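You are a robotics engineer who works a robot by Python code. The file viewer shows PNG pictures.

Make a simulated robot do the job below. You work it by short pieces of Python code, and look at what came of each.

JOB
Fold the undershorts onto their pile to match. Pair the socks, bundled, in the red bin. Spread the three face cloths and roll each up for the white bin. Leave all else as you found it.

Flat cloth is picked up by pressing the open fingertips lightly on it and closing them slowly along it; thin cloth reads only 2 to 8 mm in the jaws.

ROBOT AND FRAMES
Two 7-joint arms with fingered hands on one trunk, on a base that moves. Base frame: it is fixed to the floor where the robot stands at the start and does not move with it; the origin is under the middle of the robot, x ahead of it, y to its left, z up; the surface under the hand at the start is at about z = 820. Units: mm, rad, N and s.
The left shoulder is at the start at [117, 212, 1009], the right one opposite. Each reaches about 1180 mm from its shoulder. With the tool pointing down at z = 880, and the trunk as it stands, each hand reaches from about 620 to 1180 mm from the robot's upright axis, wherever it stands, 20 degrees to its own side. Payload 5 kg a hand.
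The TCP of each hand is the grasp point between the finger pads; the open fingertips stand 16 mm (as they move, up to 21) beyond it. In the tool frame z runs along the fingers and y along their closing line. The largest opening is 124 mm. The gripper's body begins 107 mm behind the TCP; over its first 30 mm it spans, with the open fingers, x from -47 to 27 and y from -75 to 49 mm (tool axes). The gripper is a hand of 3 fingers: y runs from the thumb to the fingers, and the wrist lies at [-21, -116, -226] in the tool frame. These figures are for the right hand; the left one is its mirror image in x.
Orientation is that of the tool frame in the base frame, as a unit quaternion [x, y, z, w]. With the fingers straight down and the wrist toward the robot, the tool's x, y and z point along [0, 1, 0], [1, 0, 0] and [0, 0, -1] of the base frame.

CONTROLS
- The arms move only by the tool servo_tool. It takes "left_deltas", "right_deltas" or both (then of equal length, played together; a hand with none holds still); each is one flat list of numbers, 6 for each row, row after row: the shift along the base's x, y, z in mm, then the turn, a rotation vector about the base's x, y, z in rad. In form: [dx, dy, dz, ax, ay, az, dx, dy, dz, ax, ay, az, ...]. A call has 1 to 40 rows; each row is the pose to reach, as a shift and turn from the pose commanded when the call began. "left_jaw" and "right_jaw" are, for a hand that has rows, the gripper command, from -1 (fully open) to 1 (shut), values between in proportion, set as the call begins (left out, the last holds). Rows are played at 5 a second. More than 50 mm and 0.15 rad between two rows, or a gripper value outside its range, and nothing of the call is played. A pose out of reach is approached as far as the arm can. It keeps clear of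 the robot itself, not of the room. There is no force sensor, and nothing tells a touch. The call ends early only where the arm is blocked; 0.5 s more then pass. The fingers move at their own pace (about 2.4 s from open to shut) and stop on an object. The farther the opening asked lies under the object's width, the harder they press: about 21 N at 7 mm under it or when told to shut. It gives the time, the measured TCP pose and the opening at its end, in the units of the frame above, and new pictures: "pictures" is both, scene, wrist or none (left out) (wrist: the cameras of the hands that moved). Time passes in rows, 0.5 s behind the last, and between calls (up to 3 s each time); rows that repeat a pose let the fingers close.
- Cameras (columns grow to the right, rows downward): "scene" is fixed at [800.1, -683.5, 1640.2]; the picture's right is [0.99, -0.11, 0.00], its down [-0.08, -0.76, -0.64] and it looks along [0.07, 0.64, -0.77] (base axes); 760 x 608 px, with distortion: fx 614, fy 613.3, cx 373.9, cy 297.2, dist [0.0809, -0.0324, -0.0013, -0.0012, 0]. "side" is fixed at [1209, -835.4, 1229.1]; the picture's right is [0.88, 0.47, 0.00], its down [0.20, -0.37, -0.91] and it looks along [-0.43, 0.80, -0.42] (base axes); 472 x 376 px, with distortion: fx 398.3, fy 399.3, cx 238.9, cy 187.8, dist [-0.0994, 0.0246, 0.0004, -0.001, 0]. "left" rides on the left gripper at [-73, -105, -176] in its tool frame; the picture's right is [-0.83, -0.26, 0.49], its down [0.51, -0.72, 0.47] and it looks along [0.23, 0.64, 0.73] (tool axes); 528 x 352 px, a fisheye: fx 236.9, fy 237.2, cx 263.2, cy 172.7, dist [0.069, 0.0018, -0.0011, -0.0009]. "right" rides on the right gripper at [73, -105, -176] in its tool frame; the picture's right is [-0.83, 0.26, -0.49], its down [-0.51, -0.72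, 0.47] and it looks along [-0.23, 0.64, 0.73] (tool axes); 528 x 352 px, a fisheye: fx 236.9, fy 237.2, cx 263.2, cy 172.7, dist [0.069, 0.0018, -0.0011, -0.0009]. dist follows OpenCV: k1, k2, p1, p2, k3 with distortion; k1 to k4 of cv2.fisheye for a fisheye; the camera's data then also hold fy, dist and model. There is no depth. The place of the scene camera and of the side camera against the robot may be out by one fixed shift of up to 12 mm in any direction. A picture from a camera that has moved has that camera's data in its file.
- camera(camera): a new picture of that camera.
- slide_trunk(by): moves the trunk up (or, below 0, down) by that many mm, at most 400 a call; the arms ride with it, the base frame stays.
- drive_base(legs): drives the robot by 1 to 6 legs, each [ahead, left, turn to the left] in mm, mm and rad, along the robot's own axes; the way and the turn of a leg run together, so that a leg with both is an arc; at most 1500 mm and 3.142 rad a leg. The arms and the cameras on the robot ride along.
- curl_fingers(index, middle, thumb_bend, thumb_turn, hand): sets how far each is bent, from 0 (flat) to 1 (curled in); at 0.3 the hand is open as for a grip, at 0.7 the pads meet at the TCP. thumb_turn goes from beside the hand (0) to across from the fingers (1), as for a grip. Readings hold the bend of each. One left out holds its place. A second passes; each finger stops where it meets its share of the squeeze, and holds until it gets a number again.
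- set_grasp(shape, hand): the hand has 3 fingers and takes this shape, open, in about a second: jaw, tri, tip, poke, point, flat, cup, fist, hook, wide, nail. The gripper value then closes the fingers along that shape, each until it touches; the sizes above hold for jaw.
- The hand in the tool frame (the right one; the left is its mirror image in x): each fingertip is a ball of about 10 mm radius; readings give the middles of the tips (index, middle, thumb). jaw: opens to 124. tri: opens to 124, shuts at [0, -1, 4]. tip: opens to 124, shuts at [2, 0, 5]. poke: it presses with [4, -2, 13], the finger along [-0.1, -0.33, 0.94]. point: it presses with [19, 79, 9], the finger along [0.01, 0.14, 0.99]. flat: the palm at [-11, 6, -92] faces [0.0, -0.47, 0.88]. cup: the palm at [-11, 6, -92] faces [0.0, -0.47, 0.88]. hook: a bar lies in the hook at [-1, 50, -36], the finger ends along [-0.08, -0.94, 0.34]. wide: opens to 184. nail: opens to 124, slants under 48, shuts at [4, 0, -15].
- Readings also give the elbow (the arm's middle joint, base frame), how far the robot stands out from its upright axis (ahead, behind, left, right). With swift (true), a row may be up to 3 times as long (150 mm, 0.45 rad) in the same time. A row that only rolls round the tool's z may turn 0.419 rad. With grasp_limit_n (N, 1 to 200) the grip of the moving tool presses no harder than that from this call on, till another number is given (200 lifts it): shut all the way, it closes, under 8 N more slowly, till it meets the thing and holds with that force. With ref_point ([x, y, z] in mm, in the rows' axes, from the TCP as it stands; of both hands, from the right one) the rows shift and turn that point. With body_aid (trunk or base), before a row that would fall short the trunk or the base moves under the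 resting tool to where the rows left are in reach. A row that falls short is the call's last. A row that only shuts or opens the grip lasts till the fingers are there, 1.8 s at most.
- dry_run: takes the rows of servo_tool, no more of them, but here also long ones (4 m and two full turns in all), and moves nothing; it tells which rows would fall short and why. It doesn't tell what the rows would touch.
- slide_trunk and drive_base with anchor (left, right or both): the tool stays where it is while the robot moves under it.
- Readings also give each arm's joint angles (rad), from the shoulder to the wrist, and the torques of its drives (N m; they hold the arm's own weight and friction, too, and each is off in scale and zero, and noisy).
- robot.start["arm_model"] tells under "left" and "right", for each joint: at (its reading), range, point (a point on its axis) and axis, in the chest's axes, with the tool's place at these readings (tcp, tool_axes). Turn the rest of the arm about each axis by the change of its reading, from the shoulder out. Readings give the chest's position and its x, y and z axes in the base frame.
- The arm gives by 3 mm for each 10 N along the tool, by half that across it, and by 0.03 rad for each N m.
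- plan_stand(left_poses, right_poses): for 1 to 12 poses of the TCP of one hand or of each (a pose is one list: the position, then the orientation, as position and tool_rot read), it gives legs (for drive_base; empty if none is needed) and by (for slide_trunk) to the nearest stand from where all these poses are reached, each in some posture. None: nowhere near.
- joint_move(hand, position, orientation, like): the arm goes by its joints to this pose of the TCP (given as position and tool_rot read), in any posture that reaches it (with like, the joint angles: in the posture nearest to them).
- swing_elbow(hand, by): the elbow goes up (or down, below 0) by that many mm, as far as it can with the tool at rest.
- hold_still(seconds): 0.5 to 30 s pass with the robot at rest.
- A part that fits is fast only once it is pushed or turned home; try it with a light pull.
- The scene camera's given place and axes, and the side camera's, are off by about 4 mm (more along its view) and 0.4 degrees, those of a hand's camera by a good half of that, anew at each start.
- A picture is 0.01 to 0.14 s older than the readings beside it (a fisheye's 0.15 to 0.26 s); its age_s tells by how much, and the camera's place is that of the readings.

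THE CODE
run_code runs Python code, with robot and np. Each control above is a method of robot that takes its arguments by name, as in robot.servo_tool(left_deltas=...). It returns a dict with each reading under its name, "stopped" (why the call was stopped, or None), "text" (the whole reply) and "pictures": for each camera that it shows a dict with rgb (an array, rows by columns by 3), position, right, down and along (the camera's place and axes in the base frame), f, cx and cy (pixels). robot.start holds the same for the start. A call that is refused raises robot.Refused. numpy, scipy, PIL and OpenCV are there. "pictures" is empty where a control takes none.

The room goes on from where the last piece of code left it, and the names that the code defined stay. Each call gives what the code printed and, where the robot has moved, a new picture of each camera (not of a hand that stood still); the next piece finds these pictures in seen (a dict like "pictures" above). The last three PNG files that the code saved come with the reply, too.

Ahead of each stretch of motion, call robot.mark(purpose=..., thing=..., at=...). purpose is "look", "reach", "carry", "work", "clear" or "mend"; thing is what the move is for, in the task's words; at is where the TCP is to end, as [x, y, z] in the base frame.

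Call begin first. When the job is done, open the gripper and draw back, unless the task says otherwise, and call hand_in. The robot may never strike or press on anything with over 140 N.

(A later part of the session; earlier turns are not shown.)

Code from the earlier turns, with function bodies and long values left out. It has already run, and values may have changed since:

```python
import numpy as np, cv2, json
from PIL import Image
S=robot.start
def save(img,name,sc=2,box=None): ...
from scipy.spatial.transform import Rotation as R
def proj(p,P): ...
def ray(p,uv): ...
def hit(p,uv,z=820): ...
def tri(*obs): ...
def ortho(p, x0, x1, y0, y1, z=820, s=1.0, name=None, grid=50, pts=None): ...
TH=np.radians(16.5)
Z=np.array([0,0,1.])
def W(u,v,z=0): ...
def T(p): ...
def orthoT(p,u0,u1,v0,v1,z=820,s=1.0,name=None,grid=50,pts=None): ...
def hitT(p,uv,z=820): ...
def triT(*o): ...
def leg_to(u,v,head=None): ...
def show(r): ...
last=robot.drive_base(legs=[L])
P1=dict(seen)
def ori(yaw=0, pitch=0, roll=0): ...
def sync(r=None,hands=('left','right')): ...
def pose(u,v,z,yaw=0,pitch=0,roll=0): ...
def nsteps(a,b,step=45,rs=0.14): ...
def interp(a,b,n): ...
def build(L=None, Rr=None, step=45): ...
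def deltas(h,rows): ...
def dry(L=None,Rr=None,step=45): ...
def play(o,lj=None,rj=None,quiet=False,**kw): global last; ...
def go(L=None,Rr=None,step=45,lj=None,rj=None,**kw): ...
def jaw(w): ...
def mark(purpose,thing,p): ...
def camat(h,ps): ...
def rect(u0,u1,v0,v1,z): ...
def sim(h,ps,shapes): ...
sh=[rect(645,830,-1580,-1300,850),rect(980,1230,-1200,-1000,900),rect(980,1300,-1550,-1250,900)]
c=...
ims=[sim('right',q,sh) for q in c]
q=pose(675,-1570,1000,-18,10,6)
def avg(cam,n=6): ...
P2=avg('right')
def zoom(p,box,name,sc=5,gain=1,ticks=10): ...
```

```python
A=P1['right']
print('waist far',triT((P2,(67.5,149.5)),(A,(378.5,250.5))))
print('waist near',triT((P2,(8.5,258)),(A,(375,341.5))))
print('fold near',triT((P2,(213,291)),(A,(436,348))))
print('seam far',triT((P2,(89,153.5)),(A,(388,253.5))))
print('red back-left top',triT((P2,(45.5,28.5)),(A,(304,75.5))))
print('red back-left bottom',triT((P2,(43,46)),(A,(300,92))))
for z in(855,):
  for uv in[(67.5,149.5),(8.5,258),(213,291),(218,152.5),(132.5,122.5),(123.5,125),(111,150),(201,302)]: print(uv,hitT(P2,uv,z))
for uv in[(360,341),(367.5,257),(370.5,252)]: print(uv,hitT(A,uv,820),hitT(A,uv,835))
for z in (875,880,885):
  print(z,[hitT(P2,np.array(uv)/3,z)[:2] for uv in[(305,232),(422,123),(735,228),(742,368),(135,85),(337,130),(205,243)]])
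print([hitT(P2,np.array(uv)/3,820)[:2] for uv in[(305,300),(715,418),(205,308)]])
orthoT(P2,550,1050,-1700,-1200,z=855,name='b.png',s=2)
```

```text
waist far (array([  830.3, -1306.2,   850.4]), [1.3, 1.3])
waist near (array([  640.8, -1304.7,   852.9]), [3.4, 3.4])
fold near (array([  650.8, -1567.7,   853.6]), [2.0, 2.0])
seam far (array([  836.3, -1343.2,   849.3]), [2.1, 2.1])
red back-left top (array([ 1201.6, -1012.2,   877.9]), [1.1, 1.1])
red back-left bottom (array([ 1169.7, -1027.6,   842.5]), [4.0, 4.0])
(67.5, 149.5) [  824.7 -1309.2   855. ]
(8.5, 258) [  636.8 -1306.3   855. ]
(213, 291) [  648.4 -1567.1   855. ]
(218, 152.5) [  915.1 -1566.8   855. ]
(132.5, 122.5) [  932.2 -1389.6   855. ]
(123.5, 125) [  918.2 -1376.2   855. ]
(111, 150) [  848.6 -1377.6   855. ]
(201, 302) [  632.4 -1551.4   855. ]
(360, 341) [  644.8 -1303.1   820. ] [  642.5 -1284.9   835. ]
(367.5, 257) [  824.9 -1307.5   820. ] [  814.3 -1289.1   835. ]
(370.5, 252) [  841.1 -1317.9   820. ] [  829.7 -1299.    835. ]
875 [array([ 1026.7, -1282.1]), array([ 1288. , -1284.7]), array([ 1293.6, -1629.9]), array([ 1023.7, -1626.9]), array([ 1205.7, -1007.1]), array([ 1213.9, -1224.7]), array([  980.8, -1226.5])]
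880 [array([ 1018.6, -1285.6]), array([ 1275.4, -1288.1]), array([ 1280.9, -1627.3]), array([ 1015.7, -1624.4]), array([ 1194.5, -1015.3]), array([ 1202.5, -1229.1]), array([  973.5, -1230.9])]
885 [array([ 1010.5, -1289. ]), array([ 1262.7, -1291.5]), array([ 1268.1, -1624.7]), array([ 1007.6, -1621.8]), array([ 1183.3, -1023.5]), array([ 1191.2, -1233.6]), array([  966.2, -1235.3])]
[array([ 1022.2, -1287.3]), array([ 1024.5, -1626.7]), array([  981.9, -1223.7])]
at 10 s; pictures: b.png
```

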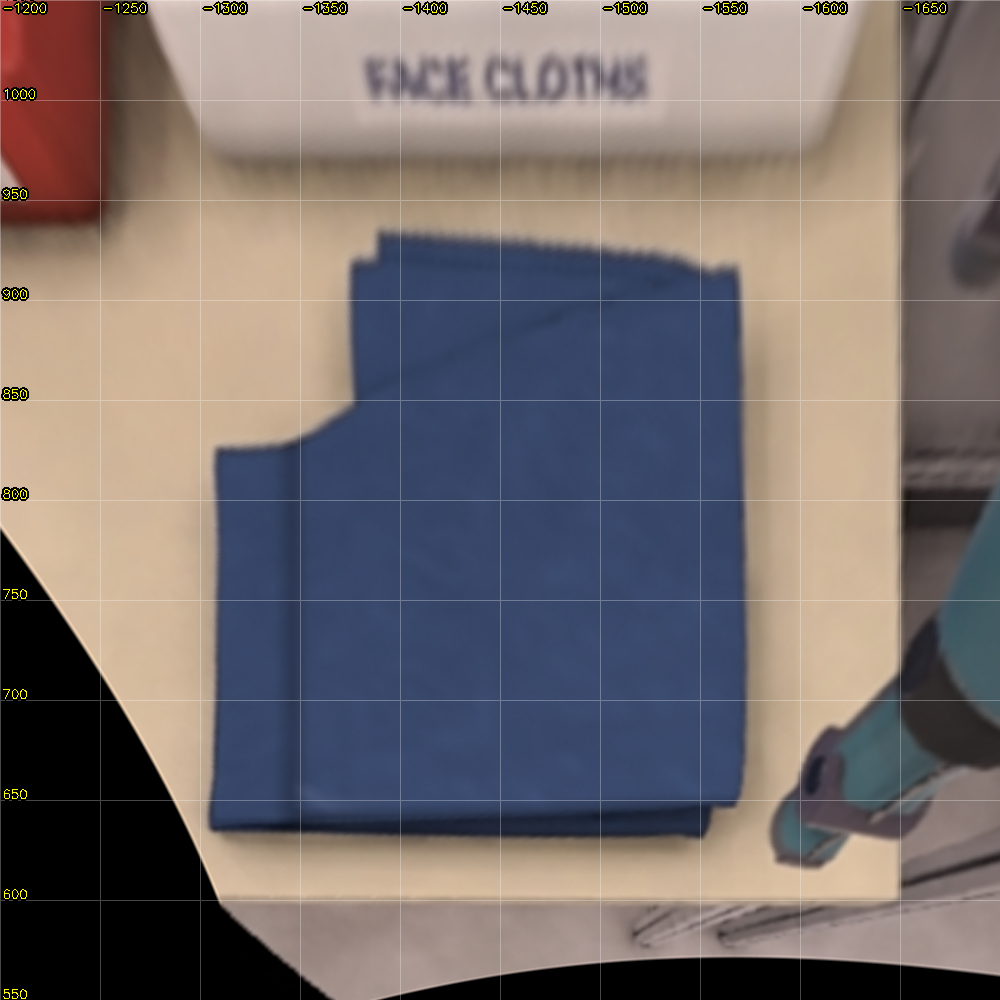

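```python
import time
AM=S['arm_model']
def rot(a,t):
    K=np.array([[0,-a[2],a[1]],[a[2],0,-a[0]],[-a[1],a[0],0]]); return np.eye(3)+np.sin(t)*K+(1-np.cos(t))*K@K
AMn={h:dict(at=np.array(m['at']),pt=np.array(m['point']),ax=np.array([np.array(a)/np.linalg.norm(a) for a in m['axis']]),tcp=np.array(m['tcp']),Rt=np.array(m['tool_axes']).T,rng=np.array(m['range'])) for h,m in AM.items()}
def fkc(h,q):
    m=AMn[h]; Rm=np.eye(3); t=np.zeros(3); pts=[];axs=[]
    for i in range(7):
        pts.append(Rm@m['pt'][i]+t); axs.append(Rm@m['ax'][i])
        Ri=rot(m['ax'][i],q[i]-m['at'][i]); t=t+Rm@(m['pt'][i]-Ri@m['pt'][i]); Rm=Rm@Ri
    return Rm@m['tcp']+t,Rm@m['Rt'],np.array(pts),np.array(axs)
def chest_of(r): return np.array(r['chest position']),np.array(r['chest axes']).T
def chest_at(u,v,head,r=None):
    r=r or last; c,A=chest_of(r); x,y,h=r['robot x, y, heading']
    Rz=rot(Z,TH+np.radians(head)-h); return W(u,v)+Rz@(c-np.array([x,y,0])),Rz@A
def ik(h,ps,ch,q0,it=60,null=0.15):
    c,A=ch; p=A.T@(ps[0]-c); Rd=A.T@ps[1].as_matrix(); q=np.array(q0,float); rg=AMn[h]['rng']; mid=rg.mean(1); hw=(rg[:,1]-rg[:,0])/2
    for i in range(it):
        t,Rt,pts,axs=fkc(h,q); E=Rd@Rt.T
        e=np.r_[(p-t)/300,R.from_matrix(E).as_rotvec()]
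        J=np.vstack([np.cross(axs,t-pts).T/300,axs.T])
        Jp=J.T@np.linalg.inv(J@J.T+0.002*np.eye(6)); x=(q-mid)/hw
        dq=Jp@e+(null if i<it-10 else 0)*(np.eye(7)-np.linalg.pinv(J)@J)@(-x**5/hw*3)
        q=np.clip(q+np.clip(dq,-.3,.3),rg[:,0],rg[:,1])
    t,Rt,pts,axs=fkc(h,q)
    return q,np.linalg.norm(p-t)+300*R.from_matrix(Rd@Rt.T).magnitude(),(A@pts.T).T+c
for h in('left','right'):
    t,Rt,pts,_=fkc(h,last[h+'_joint angles']); c,A_=chest_of(last); print(A_@t+c,last[h+'_position'],[T(A_@p+c).round(0) for p in pts])
QL=np.array(last['left_joint angles']); QR=np.array(S['right_joint angles'])
QRf=QR+np.array([0,0,0,0,np.pi,0,np.pi]); QRf[5]*=-1
print(fkc('right',QR)[0],fkc('right',QRf)[0],QRf)
np.set_printoptions(precision=2,suppress=True,linewidth=200)
def chk(h,plist,ch,q0):
    q=q0
    for a in plist:
        q,e,pts=ik(h,pose(*a),ch,q); print('  ',h,a,'e',round(e,1),q,'elb',T(pts[3]).round(0),'wr',T(pts[5]).round(0))
for st in[(200,-1250,45),(250,-1350,50)]:
    ch=chest_at(*st); print(st)
    chk('left',[(710,-430,835,90),(710,-717,1100,90,20),(710,-1000,850,90,45),(880,-745,835,0)],ch,QL)
    chk('right',[(1110,-545,835,90),(1110,-717,1000,90,20),(1110,-890,850,90,45),(880,-975,835,0)],ch,QRf)
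```

```text
[ 730.54946951 -174.96982325 1012.74771324] [730.0, -175.8, 1013.1] [array([ 156., -641., 1008.]), array([ 156., -557., 1008.]), array([ 207., -429.,  969.]), array([ 349., -131.,  903.]), array([ 425., -185., 1015.]), array([ 535., -353., 1238.]), array([ 568., -353., 1194.])]
[ 1092.61170507 -1316.27579035   998.81143433] [1093.0, -1317.2, 999.5] [array([ 155., -897., 1008.]), array([ 154., -981., 1008.]), array([  131., -1122.,  1020.]), array([  110., -1456.,  1058.]), array([  234., -1515.,  1104.]), array([  515., -1568.,  1197.]), array([  555., -1576.,  1160.])]
[ 462.8132783  -209.14802239  318.22705992] [ 462.72120666 -209.16475024  318.26923563] [ 1.957       0.901      -0.709       2.241       1.14859265 -1.908
  1.01959265]
(200, -1250, 45)
   left (710, -430, 835, 90) e 0.0 [ 2.3   0.62 -1.51  1.48  0.94 -1.68  1.58] elb [ 247. -549. 1024.] wr [ 689. -546. 1061.]
   left (710, -717, 1100, 90, 20) e 0.5 [ 2.95  0.32 -1.77  1.82  1.35 -2.01  2.02] elb [ 311. -673. 1296.] wr [ 689. -903. 1272.]
   left (710, -1000, 850, 90, 45) e 84.3 [ 2.97 -0.4  -2.04  1.88  1.7  -2.01  2.86] elb [ 527. -928. 1271.] wr [  708. -1194.   966.]
   left (880, -745, 835, 0) e 0.0 [ 2.18  0.39 -1.33  1.59  1.23 -1.18  0.43] elb [ 351. -588.  975.] wr [ 764. -724. 1061.]
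   right (1110, -545, 835, 90) e 88.6 [ 2.32  0.02 -1.03  0.11  1.5  -1.18 -0.85] elb [ 757. -961. 1052.] wr [1069. -648. 1081.]
   right (1110, -717, 1000, 90, 20) e 0.0 [ 2.07  0.61 -0.68  1.09  1.48 -1.25 -0.5 ] elb [  900. -1212.   954.] wr [1131. -903. 1172.]
   right (1110, -890, 850, 90, 45) e 0.0 [ 1.28  0.77 -0.05  1.49  1.77 -1.   -0.85] elb [  825. -1391.   740.] wr [ 1131. -1131.   927.]
   right (880, -975, 835, 0) e 0.0 [ 2.35  1.07 -1.53  2.26  1.05 -1.86  1.86] elb [  903. -1416.  1031.] wr [ 764. -996. 1060.]
(250, -1350, 50)
   left (710, -430, 835, 90) e 0.0 [ 2.2   0.56 -1.33  1.29  0.82 -1.61  1.33] elb [ 265. -653.  987.] wr [ 689. -546. 1061.]
   left (710, -717, 1100, 90, 20) e 0.0 [ 2.84  0.42 -1.68  1.81  1.16 -1.98  1.84] elb [ 284. -723. 1248.] wr [ 689. -903. 1272.]
   left (710, -1000, 850, 90, 45) e 8.9 [ 2.97 -0.4  -2.09  2.04  1.57 -2.01  2.87] elb [  548. -1000.  1270.] wr [  689. -1241.   926.]
   left (880, -745, 835, 0) e 0.0 [ 2.17  0.41 -1.32  1.51  1.34 -1.14  0.21] elb [ 332. -673.  975.] wr [ 764. -724. 1061.]
   right (1110, -545, 835, 90) e 131.5 [ 2.17  0.17 -1.13  0.37  1.41 -1.13 -0.6 ] elb [  833. -1059.   978.] wr [1086. -696.  989.]
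   right (1110, -717, 1000, 90, 20) e 0.0 [ 2.1   0.61 -0.76  1.09  1.44 -1.17 -0.39] elb [  944. -1246.   964.] wr [1131. -903. 1172.]
   right (1110, -890, 850, 90, 45) e 0.0 [ 1.27  0.83 -0.16  1.58  1.71 -0.81 -0.72] elb [  889. -1458.   752.] wr [ 1131. -1131.   927.]
   right (880, -975, 835, 0) e 1.3 [ 1.36 -0.4   0.14  2.19 -1.04 -2.01  0.05] elb [  543. -1048.   680.] wr [ 764. -996. 1060.]
at 10 s; pictures: none, as the robot has not moved
```

```python
def chest_g(u,v,head,dz=0):
    bow=np.radians(40*(1-dz/363)); A=rot(np.array([0,1.,0]),bow); Rz=rot(Z,TH+np.radians(head))
    return W(u,v)+Rz@np.array([102*(1-dz/500),0,1022+dz]),Rz@A
def segd(a,b,c,d):
    s=np.linspace(0,1,8)[:,None]; P=a+(b-a)*s; Q=c+(d-c)*s
    return np.linalg.norm(P[:,None]-Q[None],axis=2).min()
def evalst(st,Ls,Rs,verbose=False):
    ch=chest_g(*st); ql,qr=QL,QRf; worst=0; ez=2000; dm=1e4; lim=0
    for a,b in zip(Ls,Rs):
        ql,el,pl=ik('left',pose(*a),ch,ql,30); qr,er,pr=ik('right',pose(*b),ch,qr,30)
        worst=max(worst,el,er)
        for p in(pl,pr):
            if T(p[3])[0]>520: ez=min(ez,p[3][2])
        cl=[pl[1],pl[3],pl[5],pose(*a)[0]]; cr=[pr[1],pr[3],pr[5],pose(*b)[0]]
        dm=min(dm,min(segd(cl[i],cl[i+1],cr[j],cr[j+1]) for i in range(3) for j in range(3)))
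        for h,q in(('left',ql),('right',qr)):
            rg=AMn[h]['rng']; x=np.abs((q-rg.mean(1))/((rg[:,1]-rg[:,0])/2)); lim=max(lim,x.max())
        if verbose: print(a,round(el),ql,T(pl[3]).round(0),'|',b,round(er),qr,T(pr[3]).round(0))
    return round(worst),round(ez),round(dm),round(lim,2)
res=[]
t0=time.time()
for ly,lp in((-80,-15),(70,20)):
  Ls=[(715,-445,835,ly),(715,-717,1050,ly,lp/2),(715,-980,850,ly,lp)]
  Rs=[(1110,-560,835,70),(1110,-717,960,70,10),(1110,-870,850,70,20)]
  for u in(150,270):
    for v in(-750,-900,-1050,-1200):
      for hd in(0,20,40):
        for dz in(0,120):
            res.append(((ly,u,v,hd,dz),evalst((u,v,hd,dz),Ls,Rs)))
print(time.time()-t0)
for r in sorted(res,key=lambda r:(r[1][0]>3,r[1][3]))[:30]: print(r)
def pl(a): p=pose(*a); return [float(x) for x in np.r_[p[0],p[1].as_quat()]]
print(robot.plan_stand(left_poses=[pl(a) for a in Ls],right_poses=[pl(a) for a in Rs])['text'])
```

```text
23.03745722770691
((-80, 150, -750, 0, 120), (0, 961, 185, np.float64(0.75)))
((-80, 150, -900, 20, 120), (0, 954, 270, np.float64(0.77)))
((-80, 150, -750, 0, 0), (0, 882, 194, np.float64(0.79)))
((-80, 270, -900, 20, 0), (0, 891, 256, np.float64(0.79)))
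((-80, 270, -900, 20, 120), (0, 974, 297, np.float64(0.79)))
((-80, 150, -900, 20, 0), (0, 875, 274, np.float64(0.8)))
((-80, 270, -1050, 20, 120), (0, 956, 347, np.float64(0.81)))
((-80, 270, -1050, 40, 120), (0, 995, 329, np.float64(0.82)))
((-80, 150, -1050, 40, 120), (0, 1002, 324, np.float64(0.83)))
((-80, 150, -1050, 40, 0), (0, 915, 325, np.float64(0.85)))
((-80, 270, -1050, 20, 0), (0, 870, 341, np.float64(0.85)))
((-80, 270, -1050, 40, 0), (0, 920, 286, np.float64(0.85)))
((-80, 270, -750, 20, 120), (0, 986, 233, np.float64(0.86)))
((-80, 150, -750, 20, 120), (0, 970, 217, np.float64(0.87)))
((-80, 150, -750, 20, 0), (0, 893, 215, np.float64(0.88)))
((-80, 270, -750, 20, 0), (0, 911, 200, np.float64(0.88)))
((-80, 270, -900, 40, 120), (0, 988, 244, np.float64(0.88)))
((-80, 270, -1200, 40, 120), (0, 977, 360, np.float64(0.88)))
((-80, 270, -900, 40, 0), (0, 909, 211, np.float64(0.89)))
((-80, 270, -750, 0, 120), (0, 942, 252, np.float64(0.91)))
((-80, 270, -1200, 40, 0), (0, 893, 360, np.float64(0.92)))
((-80, 150, -900, 40, 120), (0, 1002, 295, np.float64(0.93)))
((-80, 150, -900, 40, 0), (0, 924, 269, np.float64(0.94)))
((70, 270, -1200, 40, 0), (0, 893, 181, np.float64(0.97)))
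((70, 270, -1200, 40, 120), (0, 977, 212, np.float64(0.97)))
((-80, 150, -1200, 0, 120), (809, 935, 285, np.float64(0.87)))
((-80, 150, -1200, 20, 120), (293, 982, 324, np.float64(0.9)))
((-80, 150, -1200, 20, 0), (205, 901, 332, np.float64(0.93)))
((-80, 150, -1050, 0, 120), (500, 994, 281, np.float64(0.94)))
((-80, 150, -1200, 40, 0), (116, 880, 340, np.float64(0.94)))
legs: [[225.0, -150.0, 0.0], [0.0, 0.0, 0.262]]
by: 100.0
at 10 s; pictures: scene, side
```

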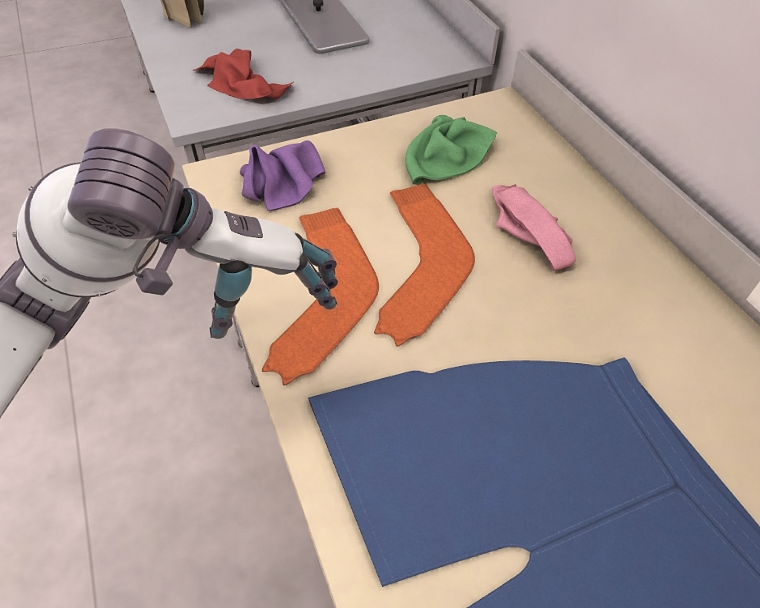

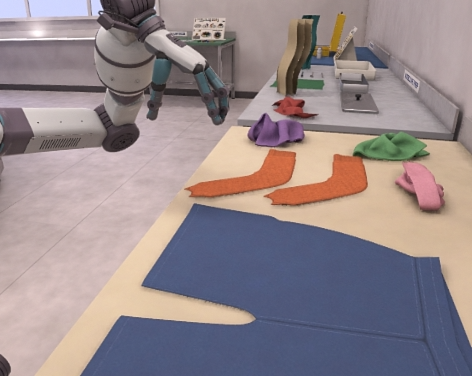

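```python
def drive(u,v,head=0,**kw):
    global last
    last=robot.drive_base(legs=[leg_to(u,v,TH+np.radians(head))],**kw); sync(); show(last)
    if last['stopped']: print(last['text'])
def trunk(by,**kw):
    global last
    last=robot.slide_trunk(by=by,**kw); sync(); show(last); print(last['chest position'],last['chest axes'],last['trunk travel left (down, up)'])
mark('reach','undershorts',pose(1110,-560,900))
trunk(120)
drive(220,-950,22)
print(chest_g(220,-950,22,120))
print(last['text'])
```

```text
t 12.4 stop None base [  35. -769.] -0.006
  left [ 650.4 -375.  1132.4] w 123.7 j [1.559, 1.141, -0.23, 2.135, 1.276, -1.876, 0.637] elb [ 322. -132. 1039.]
  right [  674.6 -1571.9  1119.7] w 123.8 j [1.189, 1.806, -0.433, 1.484, -1.398, 0.93, -2.993] elb [   96. -1453.  1228.]
[325.7, -706.5, 1141.6] [[0.7963, 0.2311, -0.559], [-0.2787, 0.9604, 0.0], [0.5368, 0.1558, 0.8292]] [-320.0, 243.0]
t 15.3 stop None base [ 222. -947.] 0.389
  left [ 641.  -353.1 1133.5] w 123.7 j [1.562, 1.14, -0.232, 2.133, 1.276, -1.88, 0.637] elb [ 242. -251. 1041.]
  right [ 1120.1 -1452.3  1120.5] w 123.8 j [1.187, 1.806, -0.431, 1.484, -1.398, 0.934, -2.993] elb [  536. -1555.  1232.]
(array([ 541.42, -800.14, 1142.  ]), array([[ 0.7 , -0.62,  0.35],
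       [ 0.56,  0.78,  0.28],
       [-0.45,  0.  ,  0.89]]))
clock: 15.3
left_position: [714.9, -156.5, 1133.5]
left_tool_rot: [0.434, 0.901, 0.001, 0.001]
left_grip_width: 123.7
left_shape: jaw
left_bend: [0.3, 0.3, 0.3, 0.97]
left_fingertips: [[-9.3, 70.8, 4.0], [16.4, 70.1, 5.7], [-0.8, -71.5, 2.1]]
left_joint angles: [1.562, 1.14, -0.232, 2.133, 1.276, -1.88, 0.637]
left_joint torques: [27.75, 15.81, 13.6, -1.67, -0.73, 1.33, 0.12]
left_elbow: [303.6, -171.7, 1041.0]
right_position: [1486.5, -1074.4, 1120.5]
right_tool_rot: [0.56, 0.822, 0.101, 0.007]
right_grip_width: 123.8
right_shape: jaw
right_bend: [0.3, 0.3, 0.3, 0.97]
right_fingertips: [[8.6, 71.3, 3.5], [-16.1, 72.2, 4.9], [0.6, -71.3, 2.2]]
right_joint angles: [1.187, 1.806, -0.431, 1.484, -1.398, 0.934, -2.993]
right_joint torques: [14.33, 34.33, 18.66, -3.46, 0.29, -1.14, 0.06]
right_elbow: [955.0, -1338.4, 1231.5]
trunk travel left (down, up): [-321.0, 242.0]
robot x, y, heading: [481.6, -845.1, 0.677]
stands out: [726.0, 290.0, 738.0, 857.0]
chest position: [545.0, -802.8, 1141.7]
chest axes: [[0.6483, 0.5168, -0.5591], [-0.6232, 0.782, 0.0002], [0.4374, 0.3483, 0.8291]]
at 15 s; pictures: scene, right, left, side
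```

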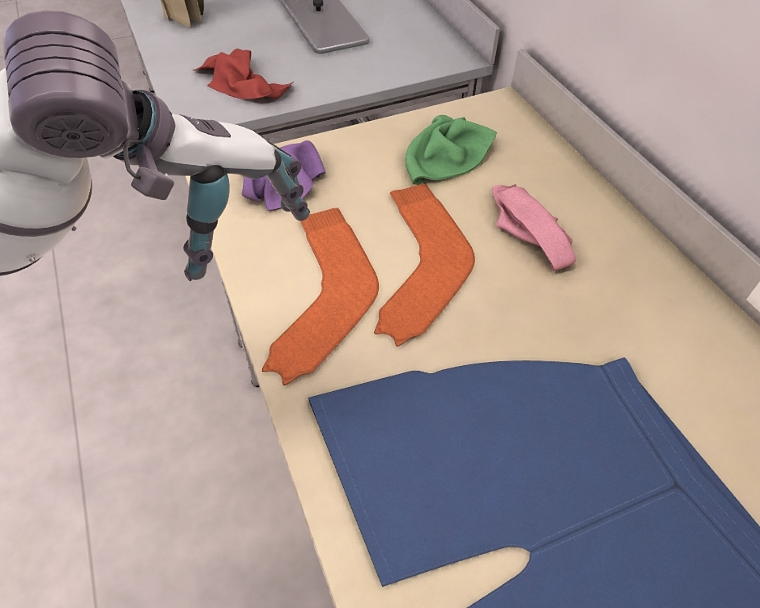

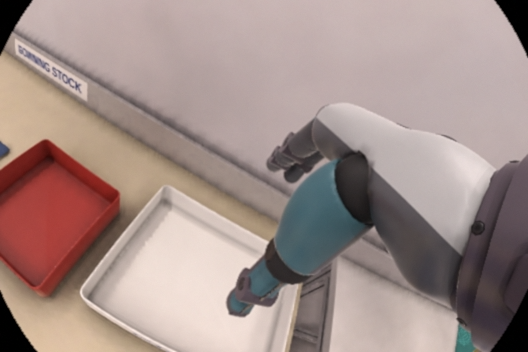

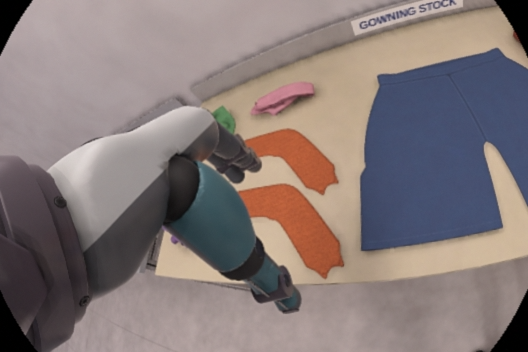

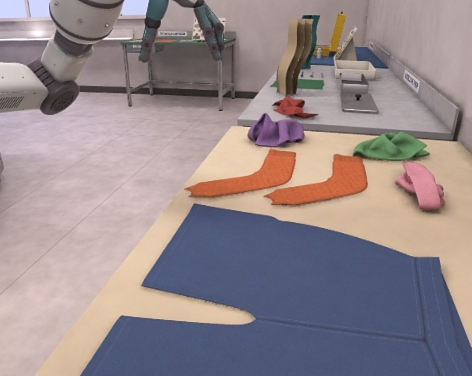

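```python
P3=dict(seen)
ch=chest_of(last)
chk('right',[(1112,-565,960,80),(1112,-565,835,80),(1112,-717,960,80,10),(1112,-870,850,80,25)],ch,QRf)
chk('left',[(705,-450,900,-90),(705,-450,835,-90),(705,-717,1050,-90,-10),(705,-980,850,-90,-25)],ch,QL)
qt,e,_=ik('right',pose(1100,-600,1000,75),ch,QRf); q0=np.array(last['right_joint angles'])
for t in np.linspace(0,1,9):
    p,Rt,pts,_=fkc('right',q0+(qt-q0)*t); print(T(ch[1]@p+ch[0]).round(0),T(ch[1]@pts[3]+ch[0]).round(0))
orthoT(P3['right'],900,1400,-1700,-900,z=878,name='a.png',s=1.5)
orthoT(P3['left'],600,1300,-1000,-100,z=822,name='b.png',s=1.5)
orthoT(P3['scene'],600,1300,-1000,-100,z=822,name='c.png',s=1.5)
```

```text
right (1112, -565, 960, 80) e 0.0 [ 2.03  0.28 -1.12  0.99  1.46 -1.23 -0.39] elb [  859. -1031.  1082.] wr [1113. -683. 1185.]
   right (1112, -565, 835, 80) e 0.0 [ 1.88  0.28 -1.13  0.98  1.4  -1.11 -0.44] elb [  848. -1035.  1015.] wr [1113. -683. 1060.]
   right (1112, -717, 960, 80, 10) e 0.0 [ 1.85  0.63 -0.96  1.37  1.54 -1.16 -0.42] elb [  849. -1205.  1025.] wr [1106. -872. 1162.]
   right (1112, -870, 850, 80, 25) e 0.0 [ 1.37  0.84 -0.59  1.51  1.75 -0.99 -0.8 ] elb [  755. -1335.   912.] wr [ 1098. -1071.  1005.]
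   left (705, -450, 900, -90) e 0.0 [ 1.79  1.09 -1.09  1.8   2.05 -1.55 -1.25] elb [ 297. -253. 1054.] wr [ 726. -334. 1126.]
   left (705, -450, 835, -90) e 0.0 [ 1.76  1.1  -1.2   1.79  2.02 -1.45 -1.33] elb [ 291. -254. 1046.] wr [ 726. -334. 1061.]
   left (705, -717, 1050, -90, -10) e 0.0 [ 2.18  0.73 -1.22  2.08  2.02 -1.48 -0.54] elb [ 472. -308. 1150.] wr [ 726. -642. 1292.]
   left (705, -980, 850, -90, -25) e 0.0 [ 2.12  0.1  -1.6   2.01  1.53 -1.35 -0.05] elb [ 670. -531. 1109.] wr [ 726. -970. 1103.]
[ 1120. -1452.  1120.] [  540. -1559.  1229.]
[ 1187. -1327.  1144.] [  586. -1551.  1157.]
[ 1251. -1263.  1203.] [  639. -1523.  1097.]
[ 1321. -1241.  1227.] [  695. -1476.  1053.]
[ 1389. -1200.  1186.] [  750. -1413.  1026.]
[ 1424. -1094.  1102.] [  799. -1338.  1018.]
[1390. -925. 1023.] [  837. -1254.  1029.]
[1275. -742.  986.] [  860. -1165.  1055.]
[1100. -600. 1000.] [  866. -1076.  1094.]
at 15 s; pictures: a.png, b.png, c.png
```

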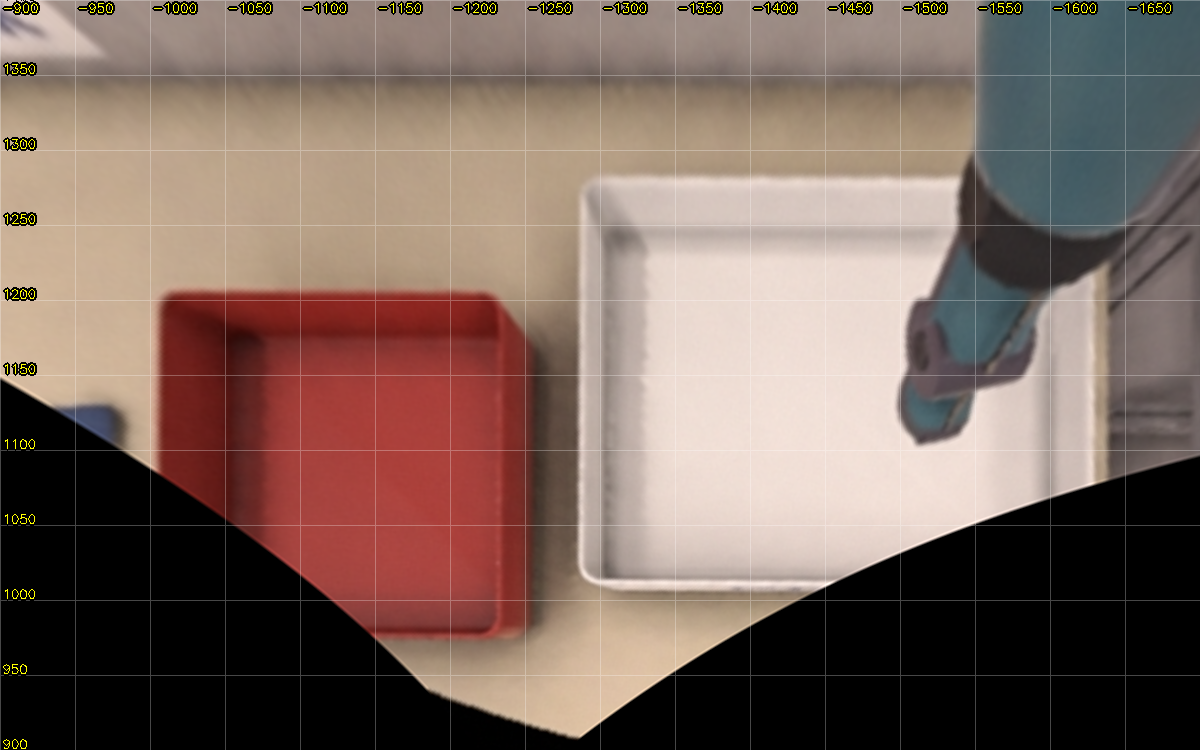

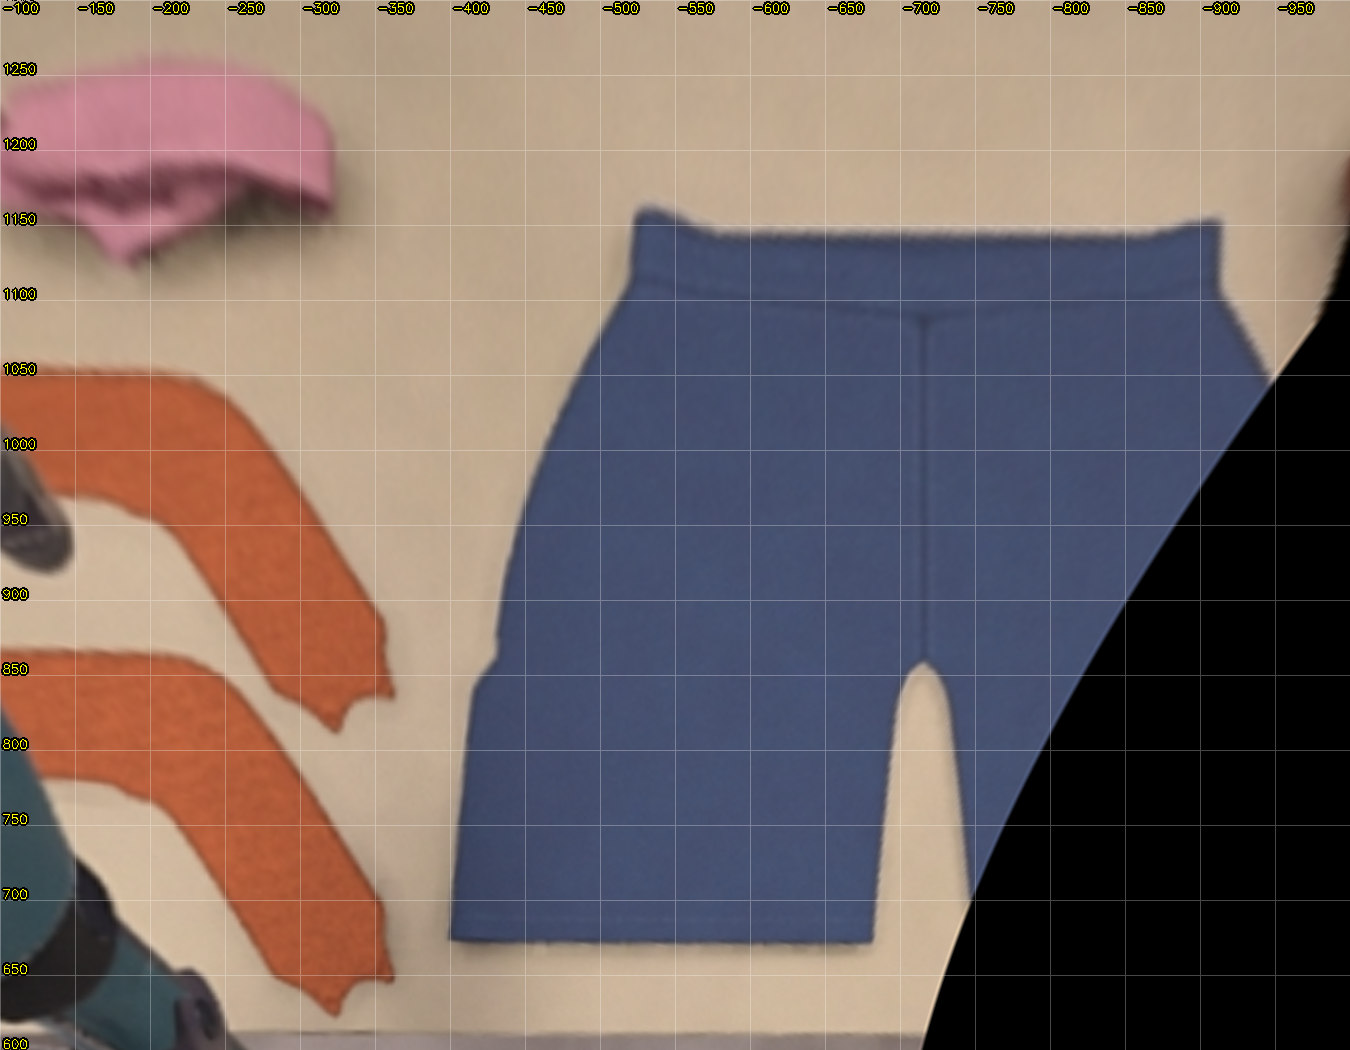

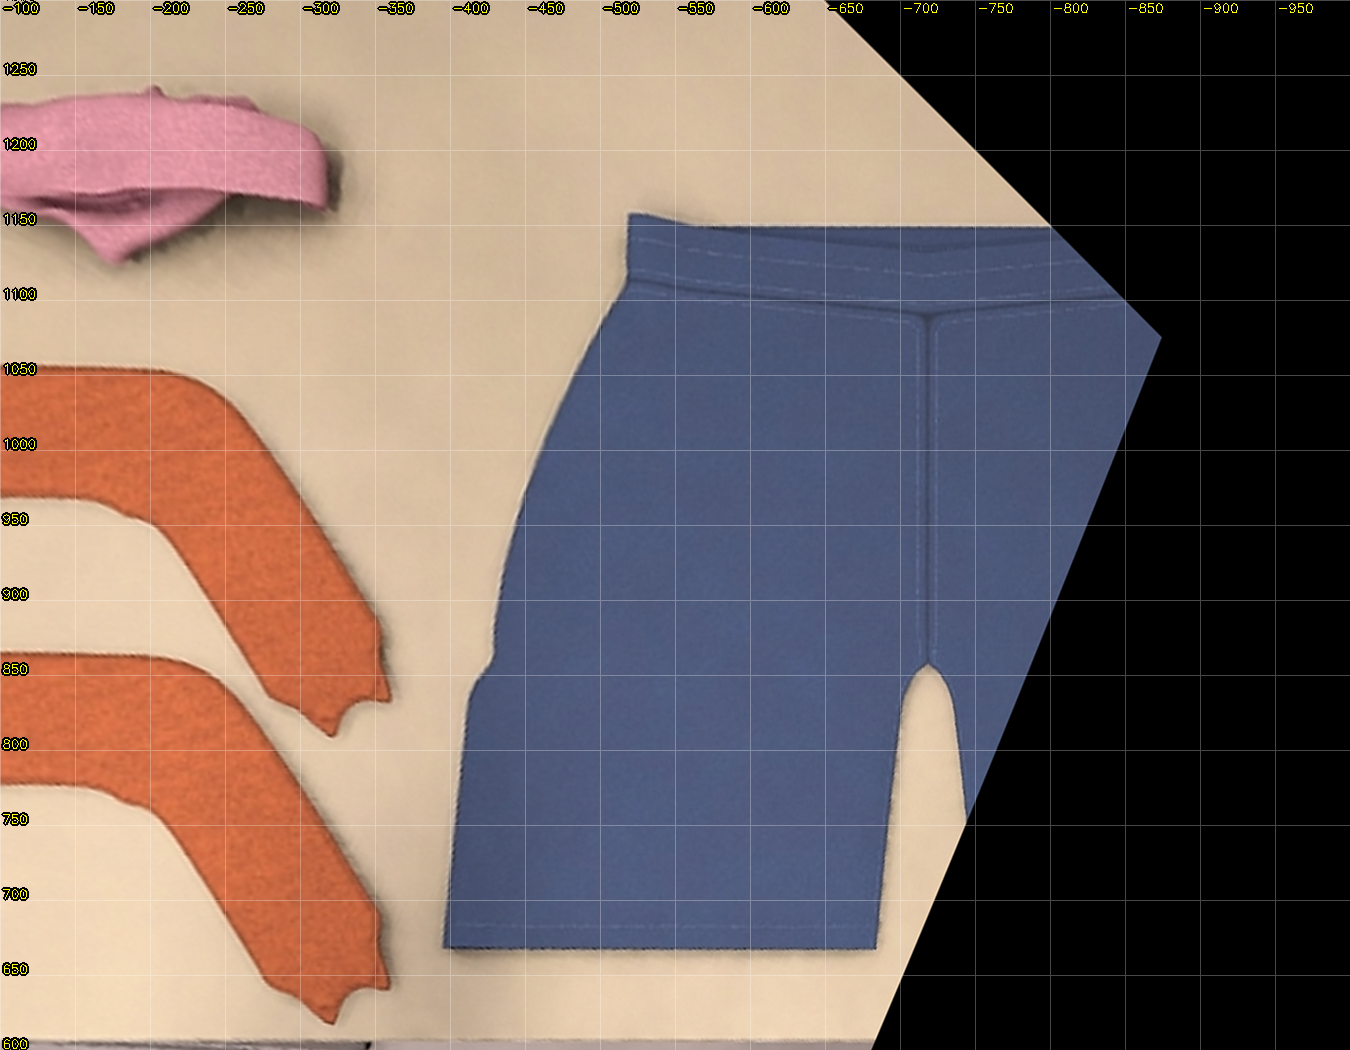

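```python
def jpath(h,q0,qt,ch):
    o=[]
    for t in np.linspace(0,1,21):
        p,Rt,pts,_=fkc(h,q0+(qt-q0)*t); o.append(T(ch[1]@p+ch[0]))
    o=np.array(o); a,b=o[0],o[-1]; s=np.clip((o-a)@(b-a)/((b-a)@(b-a)),0,1); dev=np.linalg.norm(o-a-s[:,None]*(b-a),axis=1).max()
    return o.min(0).round(),o.max(0).round(),round(dev)
for a in[(900,-950,1080,50,20),(900,-850,1080,60,30),(850,-950,1100,40,30),(950,-900,1100,50,40),(900,-800,1100,70,40)]:
    qt,e,_=ik('right',pose(*a),ch,QRf); print(a,round(e),qt,jpath('right',q0,qt,ch))
# via servo first
for v1 in[(950,-1300,1100,0,25),(900,-1250,1100,10,35),(900,-1300,1120,0,40)]:
    q1,e,_=ik('right',pose(*v1),ch,q0,null=0.02); print(v1,round(e),q1)
    for a in[(1080,-620,1000,75,0),(1000,-750,1050,65,15)]:
        qt,e,_=ik('right',pose(*a),ch,QRf); print('   ',a,jpath('right',q1,qt,ch))
```

```text
(900, -950, 1080, 50, 20) 0 [ 1.51  1.33 -0.51  2.34  1.3  -1.08  0.51] (array([  900., -1452.,  1080.]), array([1145., -950., 1366.]), 293)
(900, -850, 1080, 60, 30) 0 [ 1.48  1.1  -0.53  2.31  1.16 -0.98  0.43] (array([  900., -1452.,  1080.]), array([1154., -850., 1325.]), 264)
(850, -950, 1100, 40, 30) 52 [ 1.43  1.44 -0.44  2.51  0.99 -1.05  0.93] (array([  881., -1452.,  1107.]), array([1132., -963., 1368.]), 283)
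(950, -900, 1100, 50, 40) 0 [ 1.27  1.21 -0.37  2.32  0.95 -0.8   0.59] (array([  950., -1452.,  1100.]), array([1138., -900., 1316.]), 236)
(900, -800, 1100, 70, 40) 0 [ 1.36  0.92 -0.4   2.25  1.24 -0.88  0.19] (array([  900., -1452.,  1100.]), array([1165., -800., 1310.]), 247)
(950, -1300, 1100, 0, 25) 0 [ 1.43  2.19 -0.81  2.32 -2.19  0.67 -1.92]
    (1080, -620, 1000, 75, 0) (array([  950., -1300.,   997.]), array([1329., -620., 1289.]), 339)
    (1000, -750, 1050, 65, 15) (array([  950., -1300.,  1050.]), array([1178., -750., 1309.]), 264)
(900, -1250, 1100, 10, 35) 0 [ 1.87  2.17 -1.13  2.49 -2.36  0.64 -2.  ]
    (1080, -620, 1000, 75, 0) (array([  900., -1250.,  1000.]), array([1307., -620., 1354.]), 373)
    (1000, -750, 1050, 65, 15) (array([  899., -1250.,  1050.]), array([1155., -750., 1355.]), 295)
(900, -1300, 1120, 0, 40) 0 [ 1.92  2.22 -1.17  2.51 -2.54  0.74 -1.84]
    (1080, -620, 1000, 75, 0) (array([  900., -1300.,  1000.]), array([1309., -620., 1360.]), 369)
    (1000, -750, 1050, 65, 15) (array([  900., -1300.,  1050.]), array([1154., -750., 1358.]), 290)
at 15 s; pictures: none, as the robot has not moved
```

```python
def jmove(h,ps,like=None):
    global last
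    kw={} if like is None else {'like':[float(x) for x in like]}
    last=robot.joint_move(hand=h,position=[float(x) for x in ps[0]],orientation=[float(x) for x in ps[1].as_quat()],**kw); sync(hands=[h]); show(last)
ps=pose(960,-860,1090,55,38); qt,e,_=ik('right',ps,ch,QRf); print(qt,e,jpath('right',q0,qt,ch))
mark('reach','undershorts',pose(1112,-565,835))
try:
    jmove('right',ps,qt)
except robot.Refused as ex: print('refused',ex)
```

```text
[ 1.36  1.08 -0.45  2.25  1.03 -0.85  0.44] 2.576486689394779e-13 (array([  960., -1452.,  1090.]), array([1164., -860., 1310.]), 238)
t 21.1 stop None base [ 222. -947.] 0.389
  left [ 640.6 -353.2 1133.8] w 123.7 j [1.564, 1.14, -0.232, 2.133, 1.276, -1.88, 0.637] elb [ 243. -249. 1042.]
  right [ 960.1 -859.7 1089.9] w 123.9 j [1.909, 1.293, -1.122, 2.244, 0.963, -0.588, 0.693] elb [  706. -1470.  1104.]
at 21 s; pictures: scene, right, side
```

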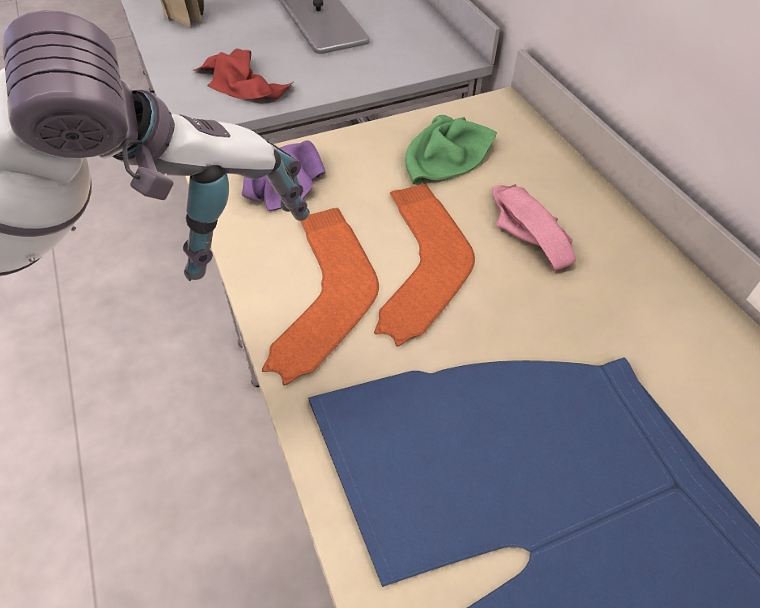

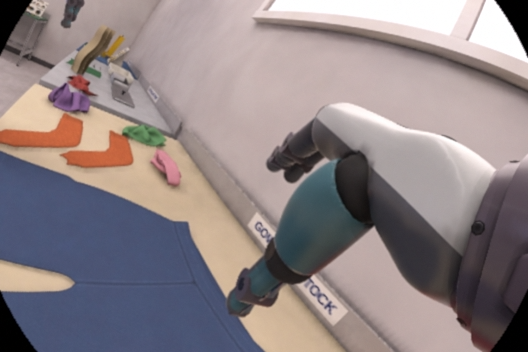

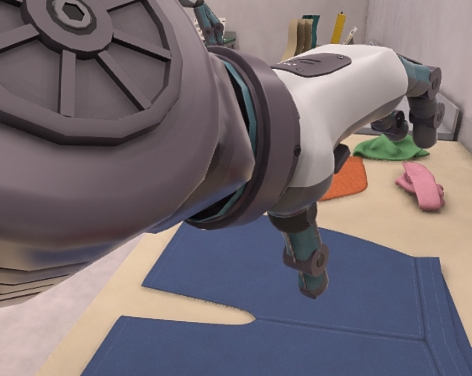

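```python
Lp=[pose(705,-453,930,-75),pose(705,-453,860,-90)]; Rp=[pose(1105,-571,930,82),pose(1105,-571,860,88)]
r=robot.dry_run(**{h+'_deltas':deltas(h,w) for h,w in build(Lp,Rp,[45,35]).items()}); print(r['text'])
if 'short' not in r['text']:
    go(Lp,Rp,[45,35],lj=jaw(56),rj=jaw(56))
    print(last['left_fingertips'],last['right_fingertips'],last['left_joint torques'],last['right_joint torques'])
def tips(h,r=None):
    r=r or last; return R.from_quat(r[h+'_tool_rot']).apply(np.array(r[h+'_fingertips']))+np.array(r[h+'_position'])
def snap(n=1):
    return {c:(avg(c,n) if n>1 else robot.camera(camera=c)['pictures'][c]) for c in('scene','side','left','right')}
def overlay(p,pts,rad=10):
    im=p['rgb'].copy()
    for q in pts:
        uv=proj(p,q); d=np.linalg.norm(q-np.array(p['position']))
        if abs(uv[0])<2000: cv2.circle(im,(int(uv[0]*16),int(uv[1]*16)),int(16*rad*p['f']/d),(255,255,0),1,cv2.LINE_AA,4)
    return im
C=snap()
tp=np.vstack([tips('left'),tips('right')]); print([T(t).round(1) for t in tp])
save(overlay(C['scene'],tp),'a.png',3,(250,300,720,520))
save(overlay(C['side'],tp),'b.png',4,(130,120,472,330))
```

```text
every row is in reach
left fingertips at the last pose, as now bent (base frame): [[816.0, -306.0, 856.0], [840.0, -298.0, 855.0], [784.0, -166.0, 858.0]]
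right fingertips at the last pose, as now bent (base frame): [[1195.0, -167.0, 856.0], [1219.0, -160.0, 855.0], [1240.0, -304.0, 858.0]]
t 25.3 stop None base [ 222. -947.] 0.389
  left [ 705.9 -454.3  860.2] w 54.5 j [1.377, 0.909, -0.583, 1.794, 1.819, -1.765, -1.192] elb [ 313. -293.  932.]
  right [1106.1 -570.   858.8] w 54.3 j [2.009, 0.302, -1.34, 0.948, 1.689, -1.084, -0.604] elb [  857. -1043.  1065.]
  err {'left': 1.6, 'right': 1.9}
[[-7.0, 37.1, 4.9], [15.2, 37.6, 5.5], [0.2, -38.7, 4.1]] [[7.4, 37.4, 4.5], [-15.1, 38.4, 4.6], [0.4, -39.1, 4.2]] [35.73, 15.92, 16.55, 4.98, 1.12, 0.65, 0.16] [53.17, -0.61, 15.02, 3.5, 0.87, 1.26, 0.09]
[array([ 698.8, -491.4,  855.4]), array([ 721. , -492. ,  854.8]), array([ 706.3, -415.6,  856. ]), array([1100.1, -532.4,  854.2]), array([1122.6, -532.3,  854. ]), array([1104.1, -609.1,  854.8])]
at 25 s; pictures: scene, right, left, side, a.png, b.png
```

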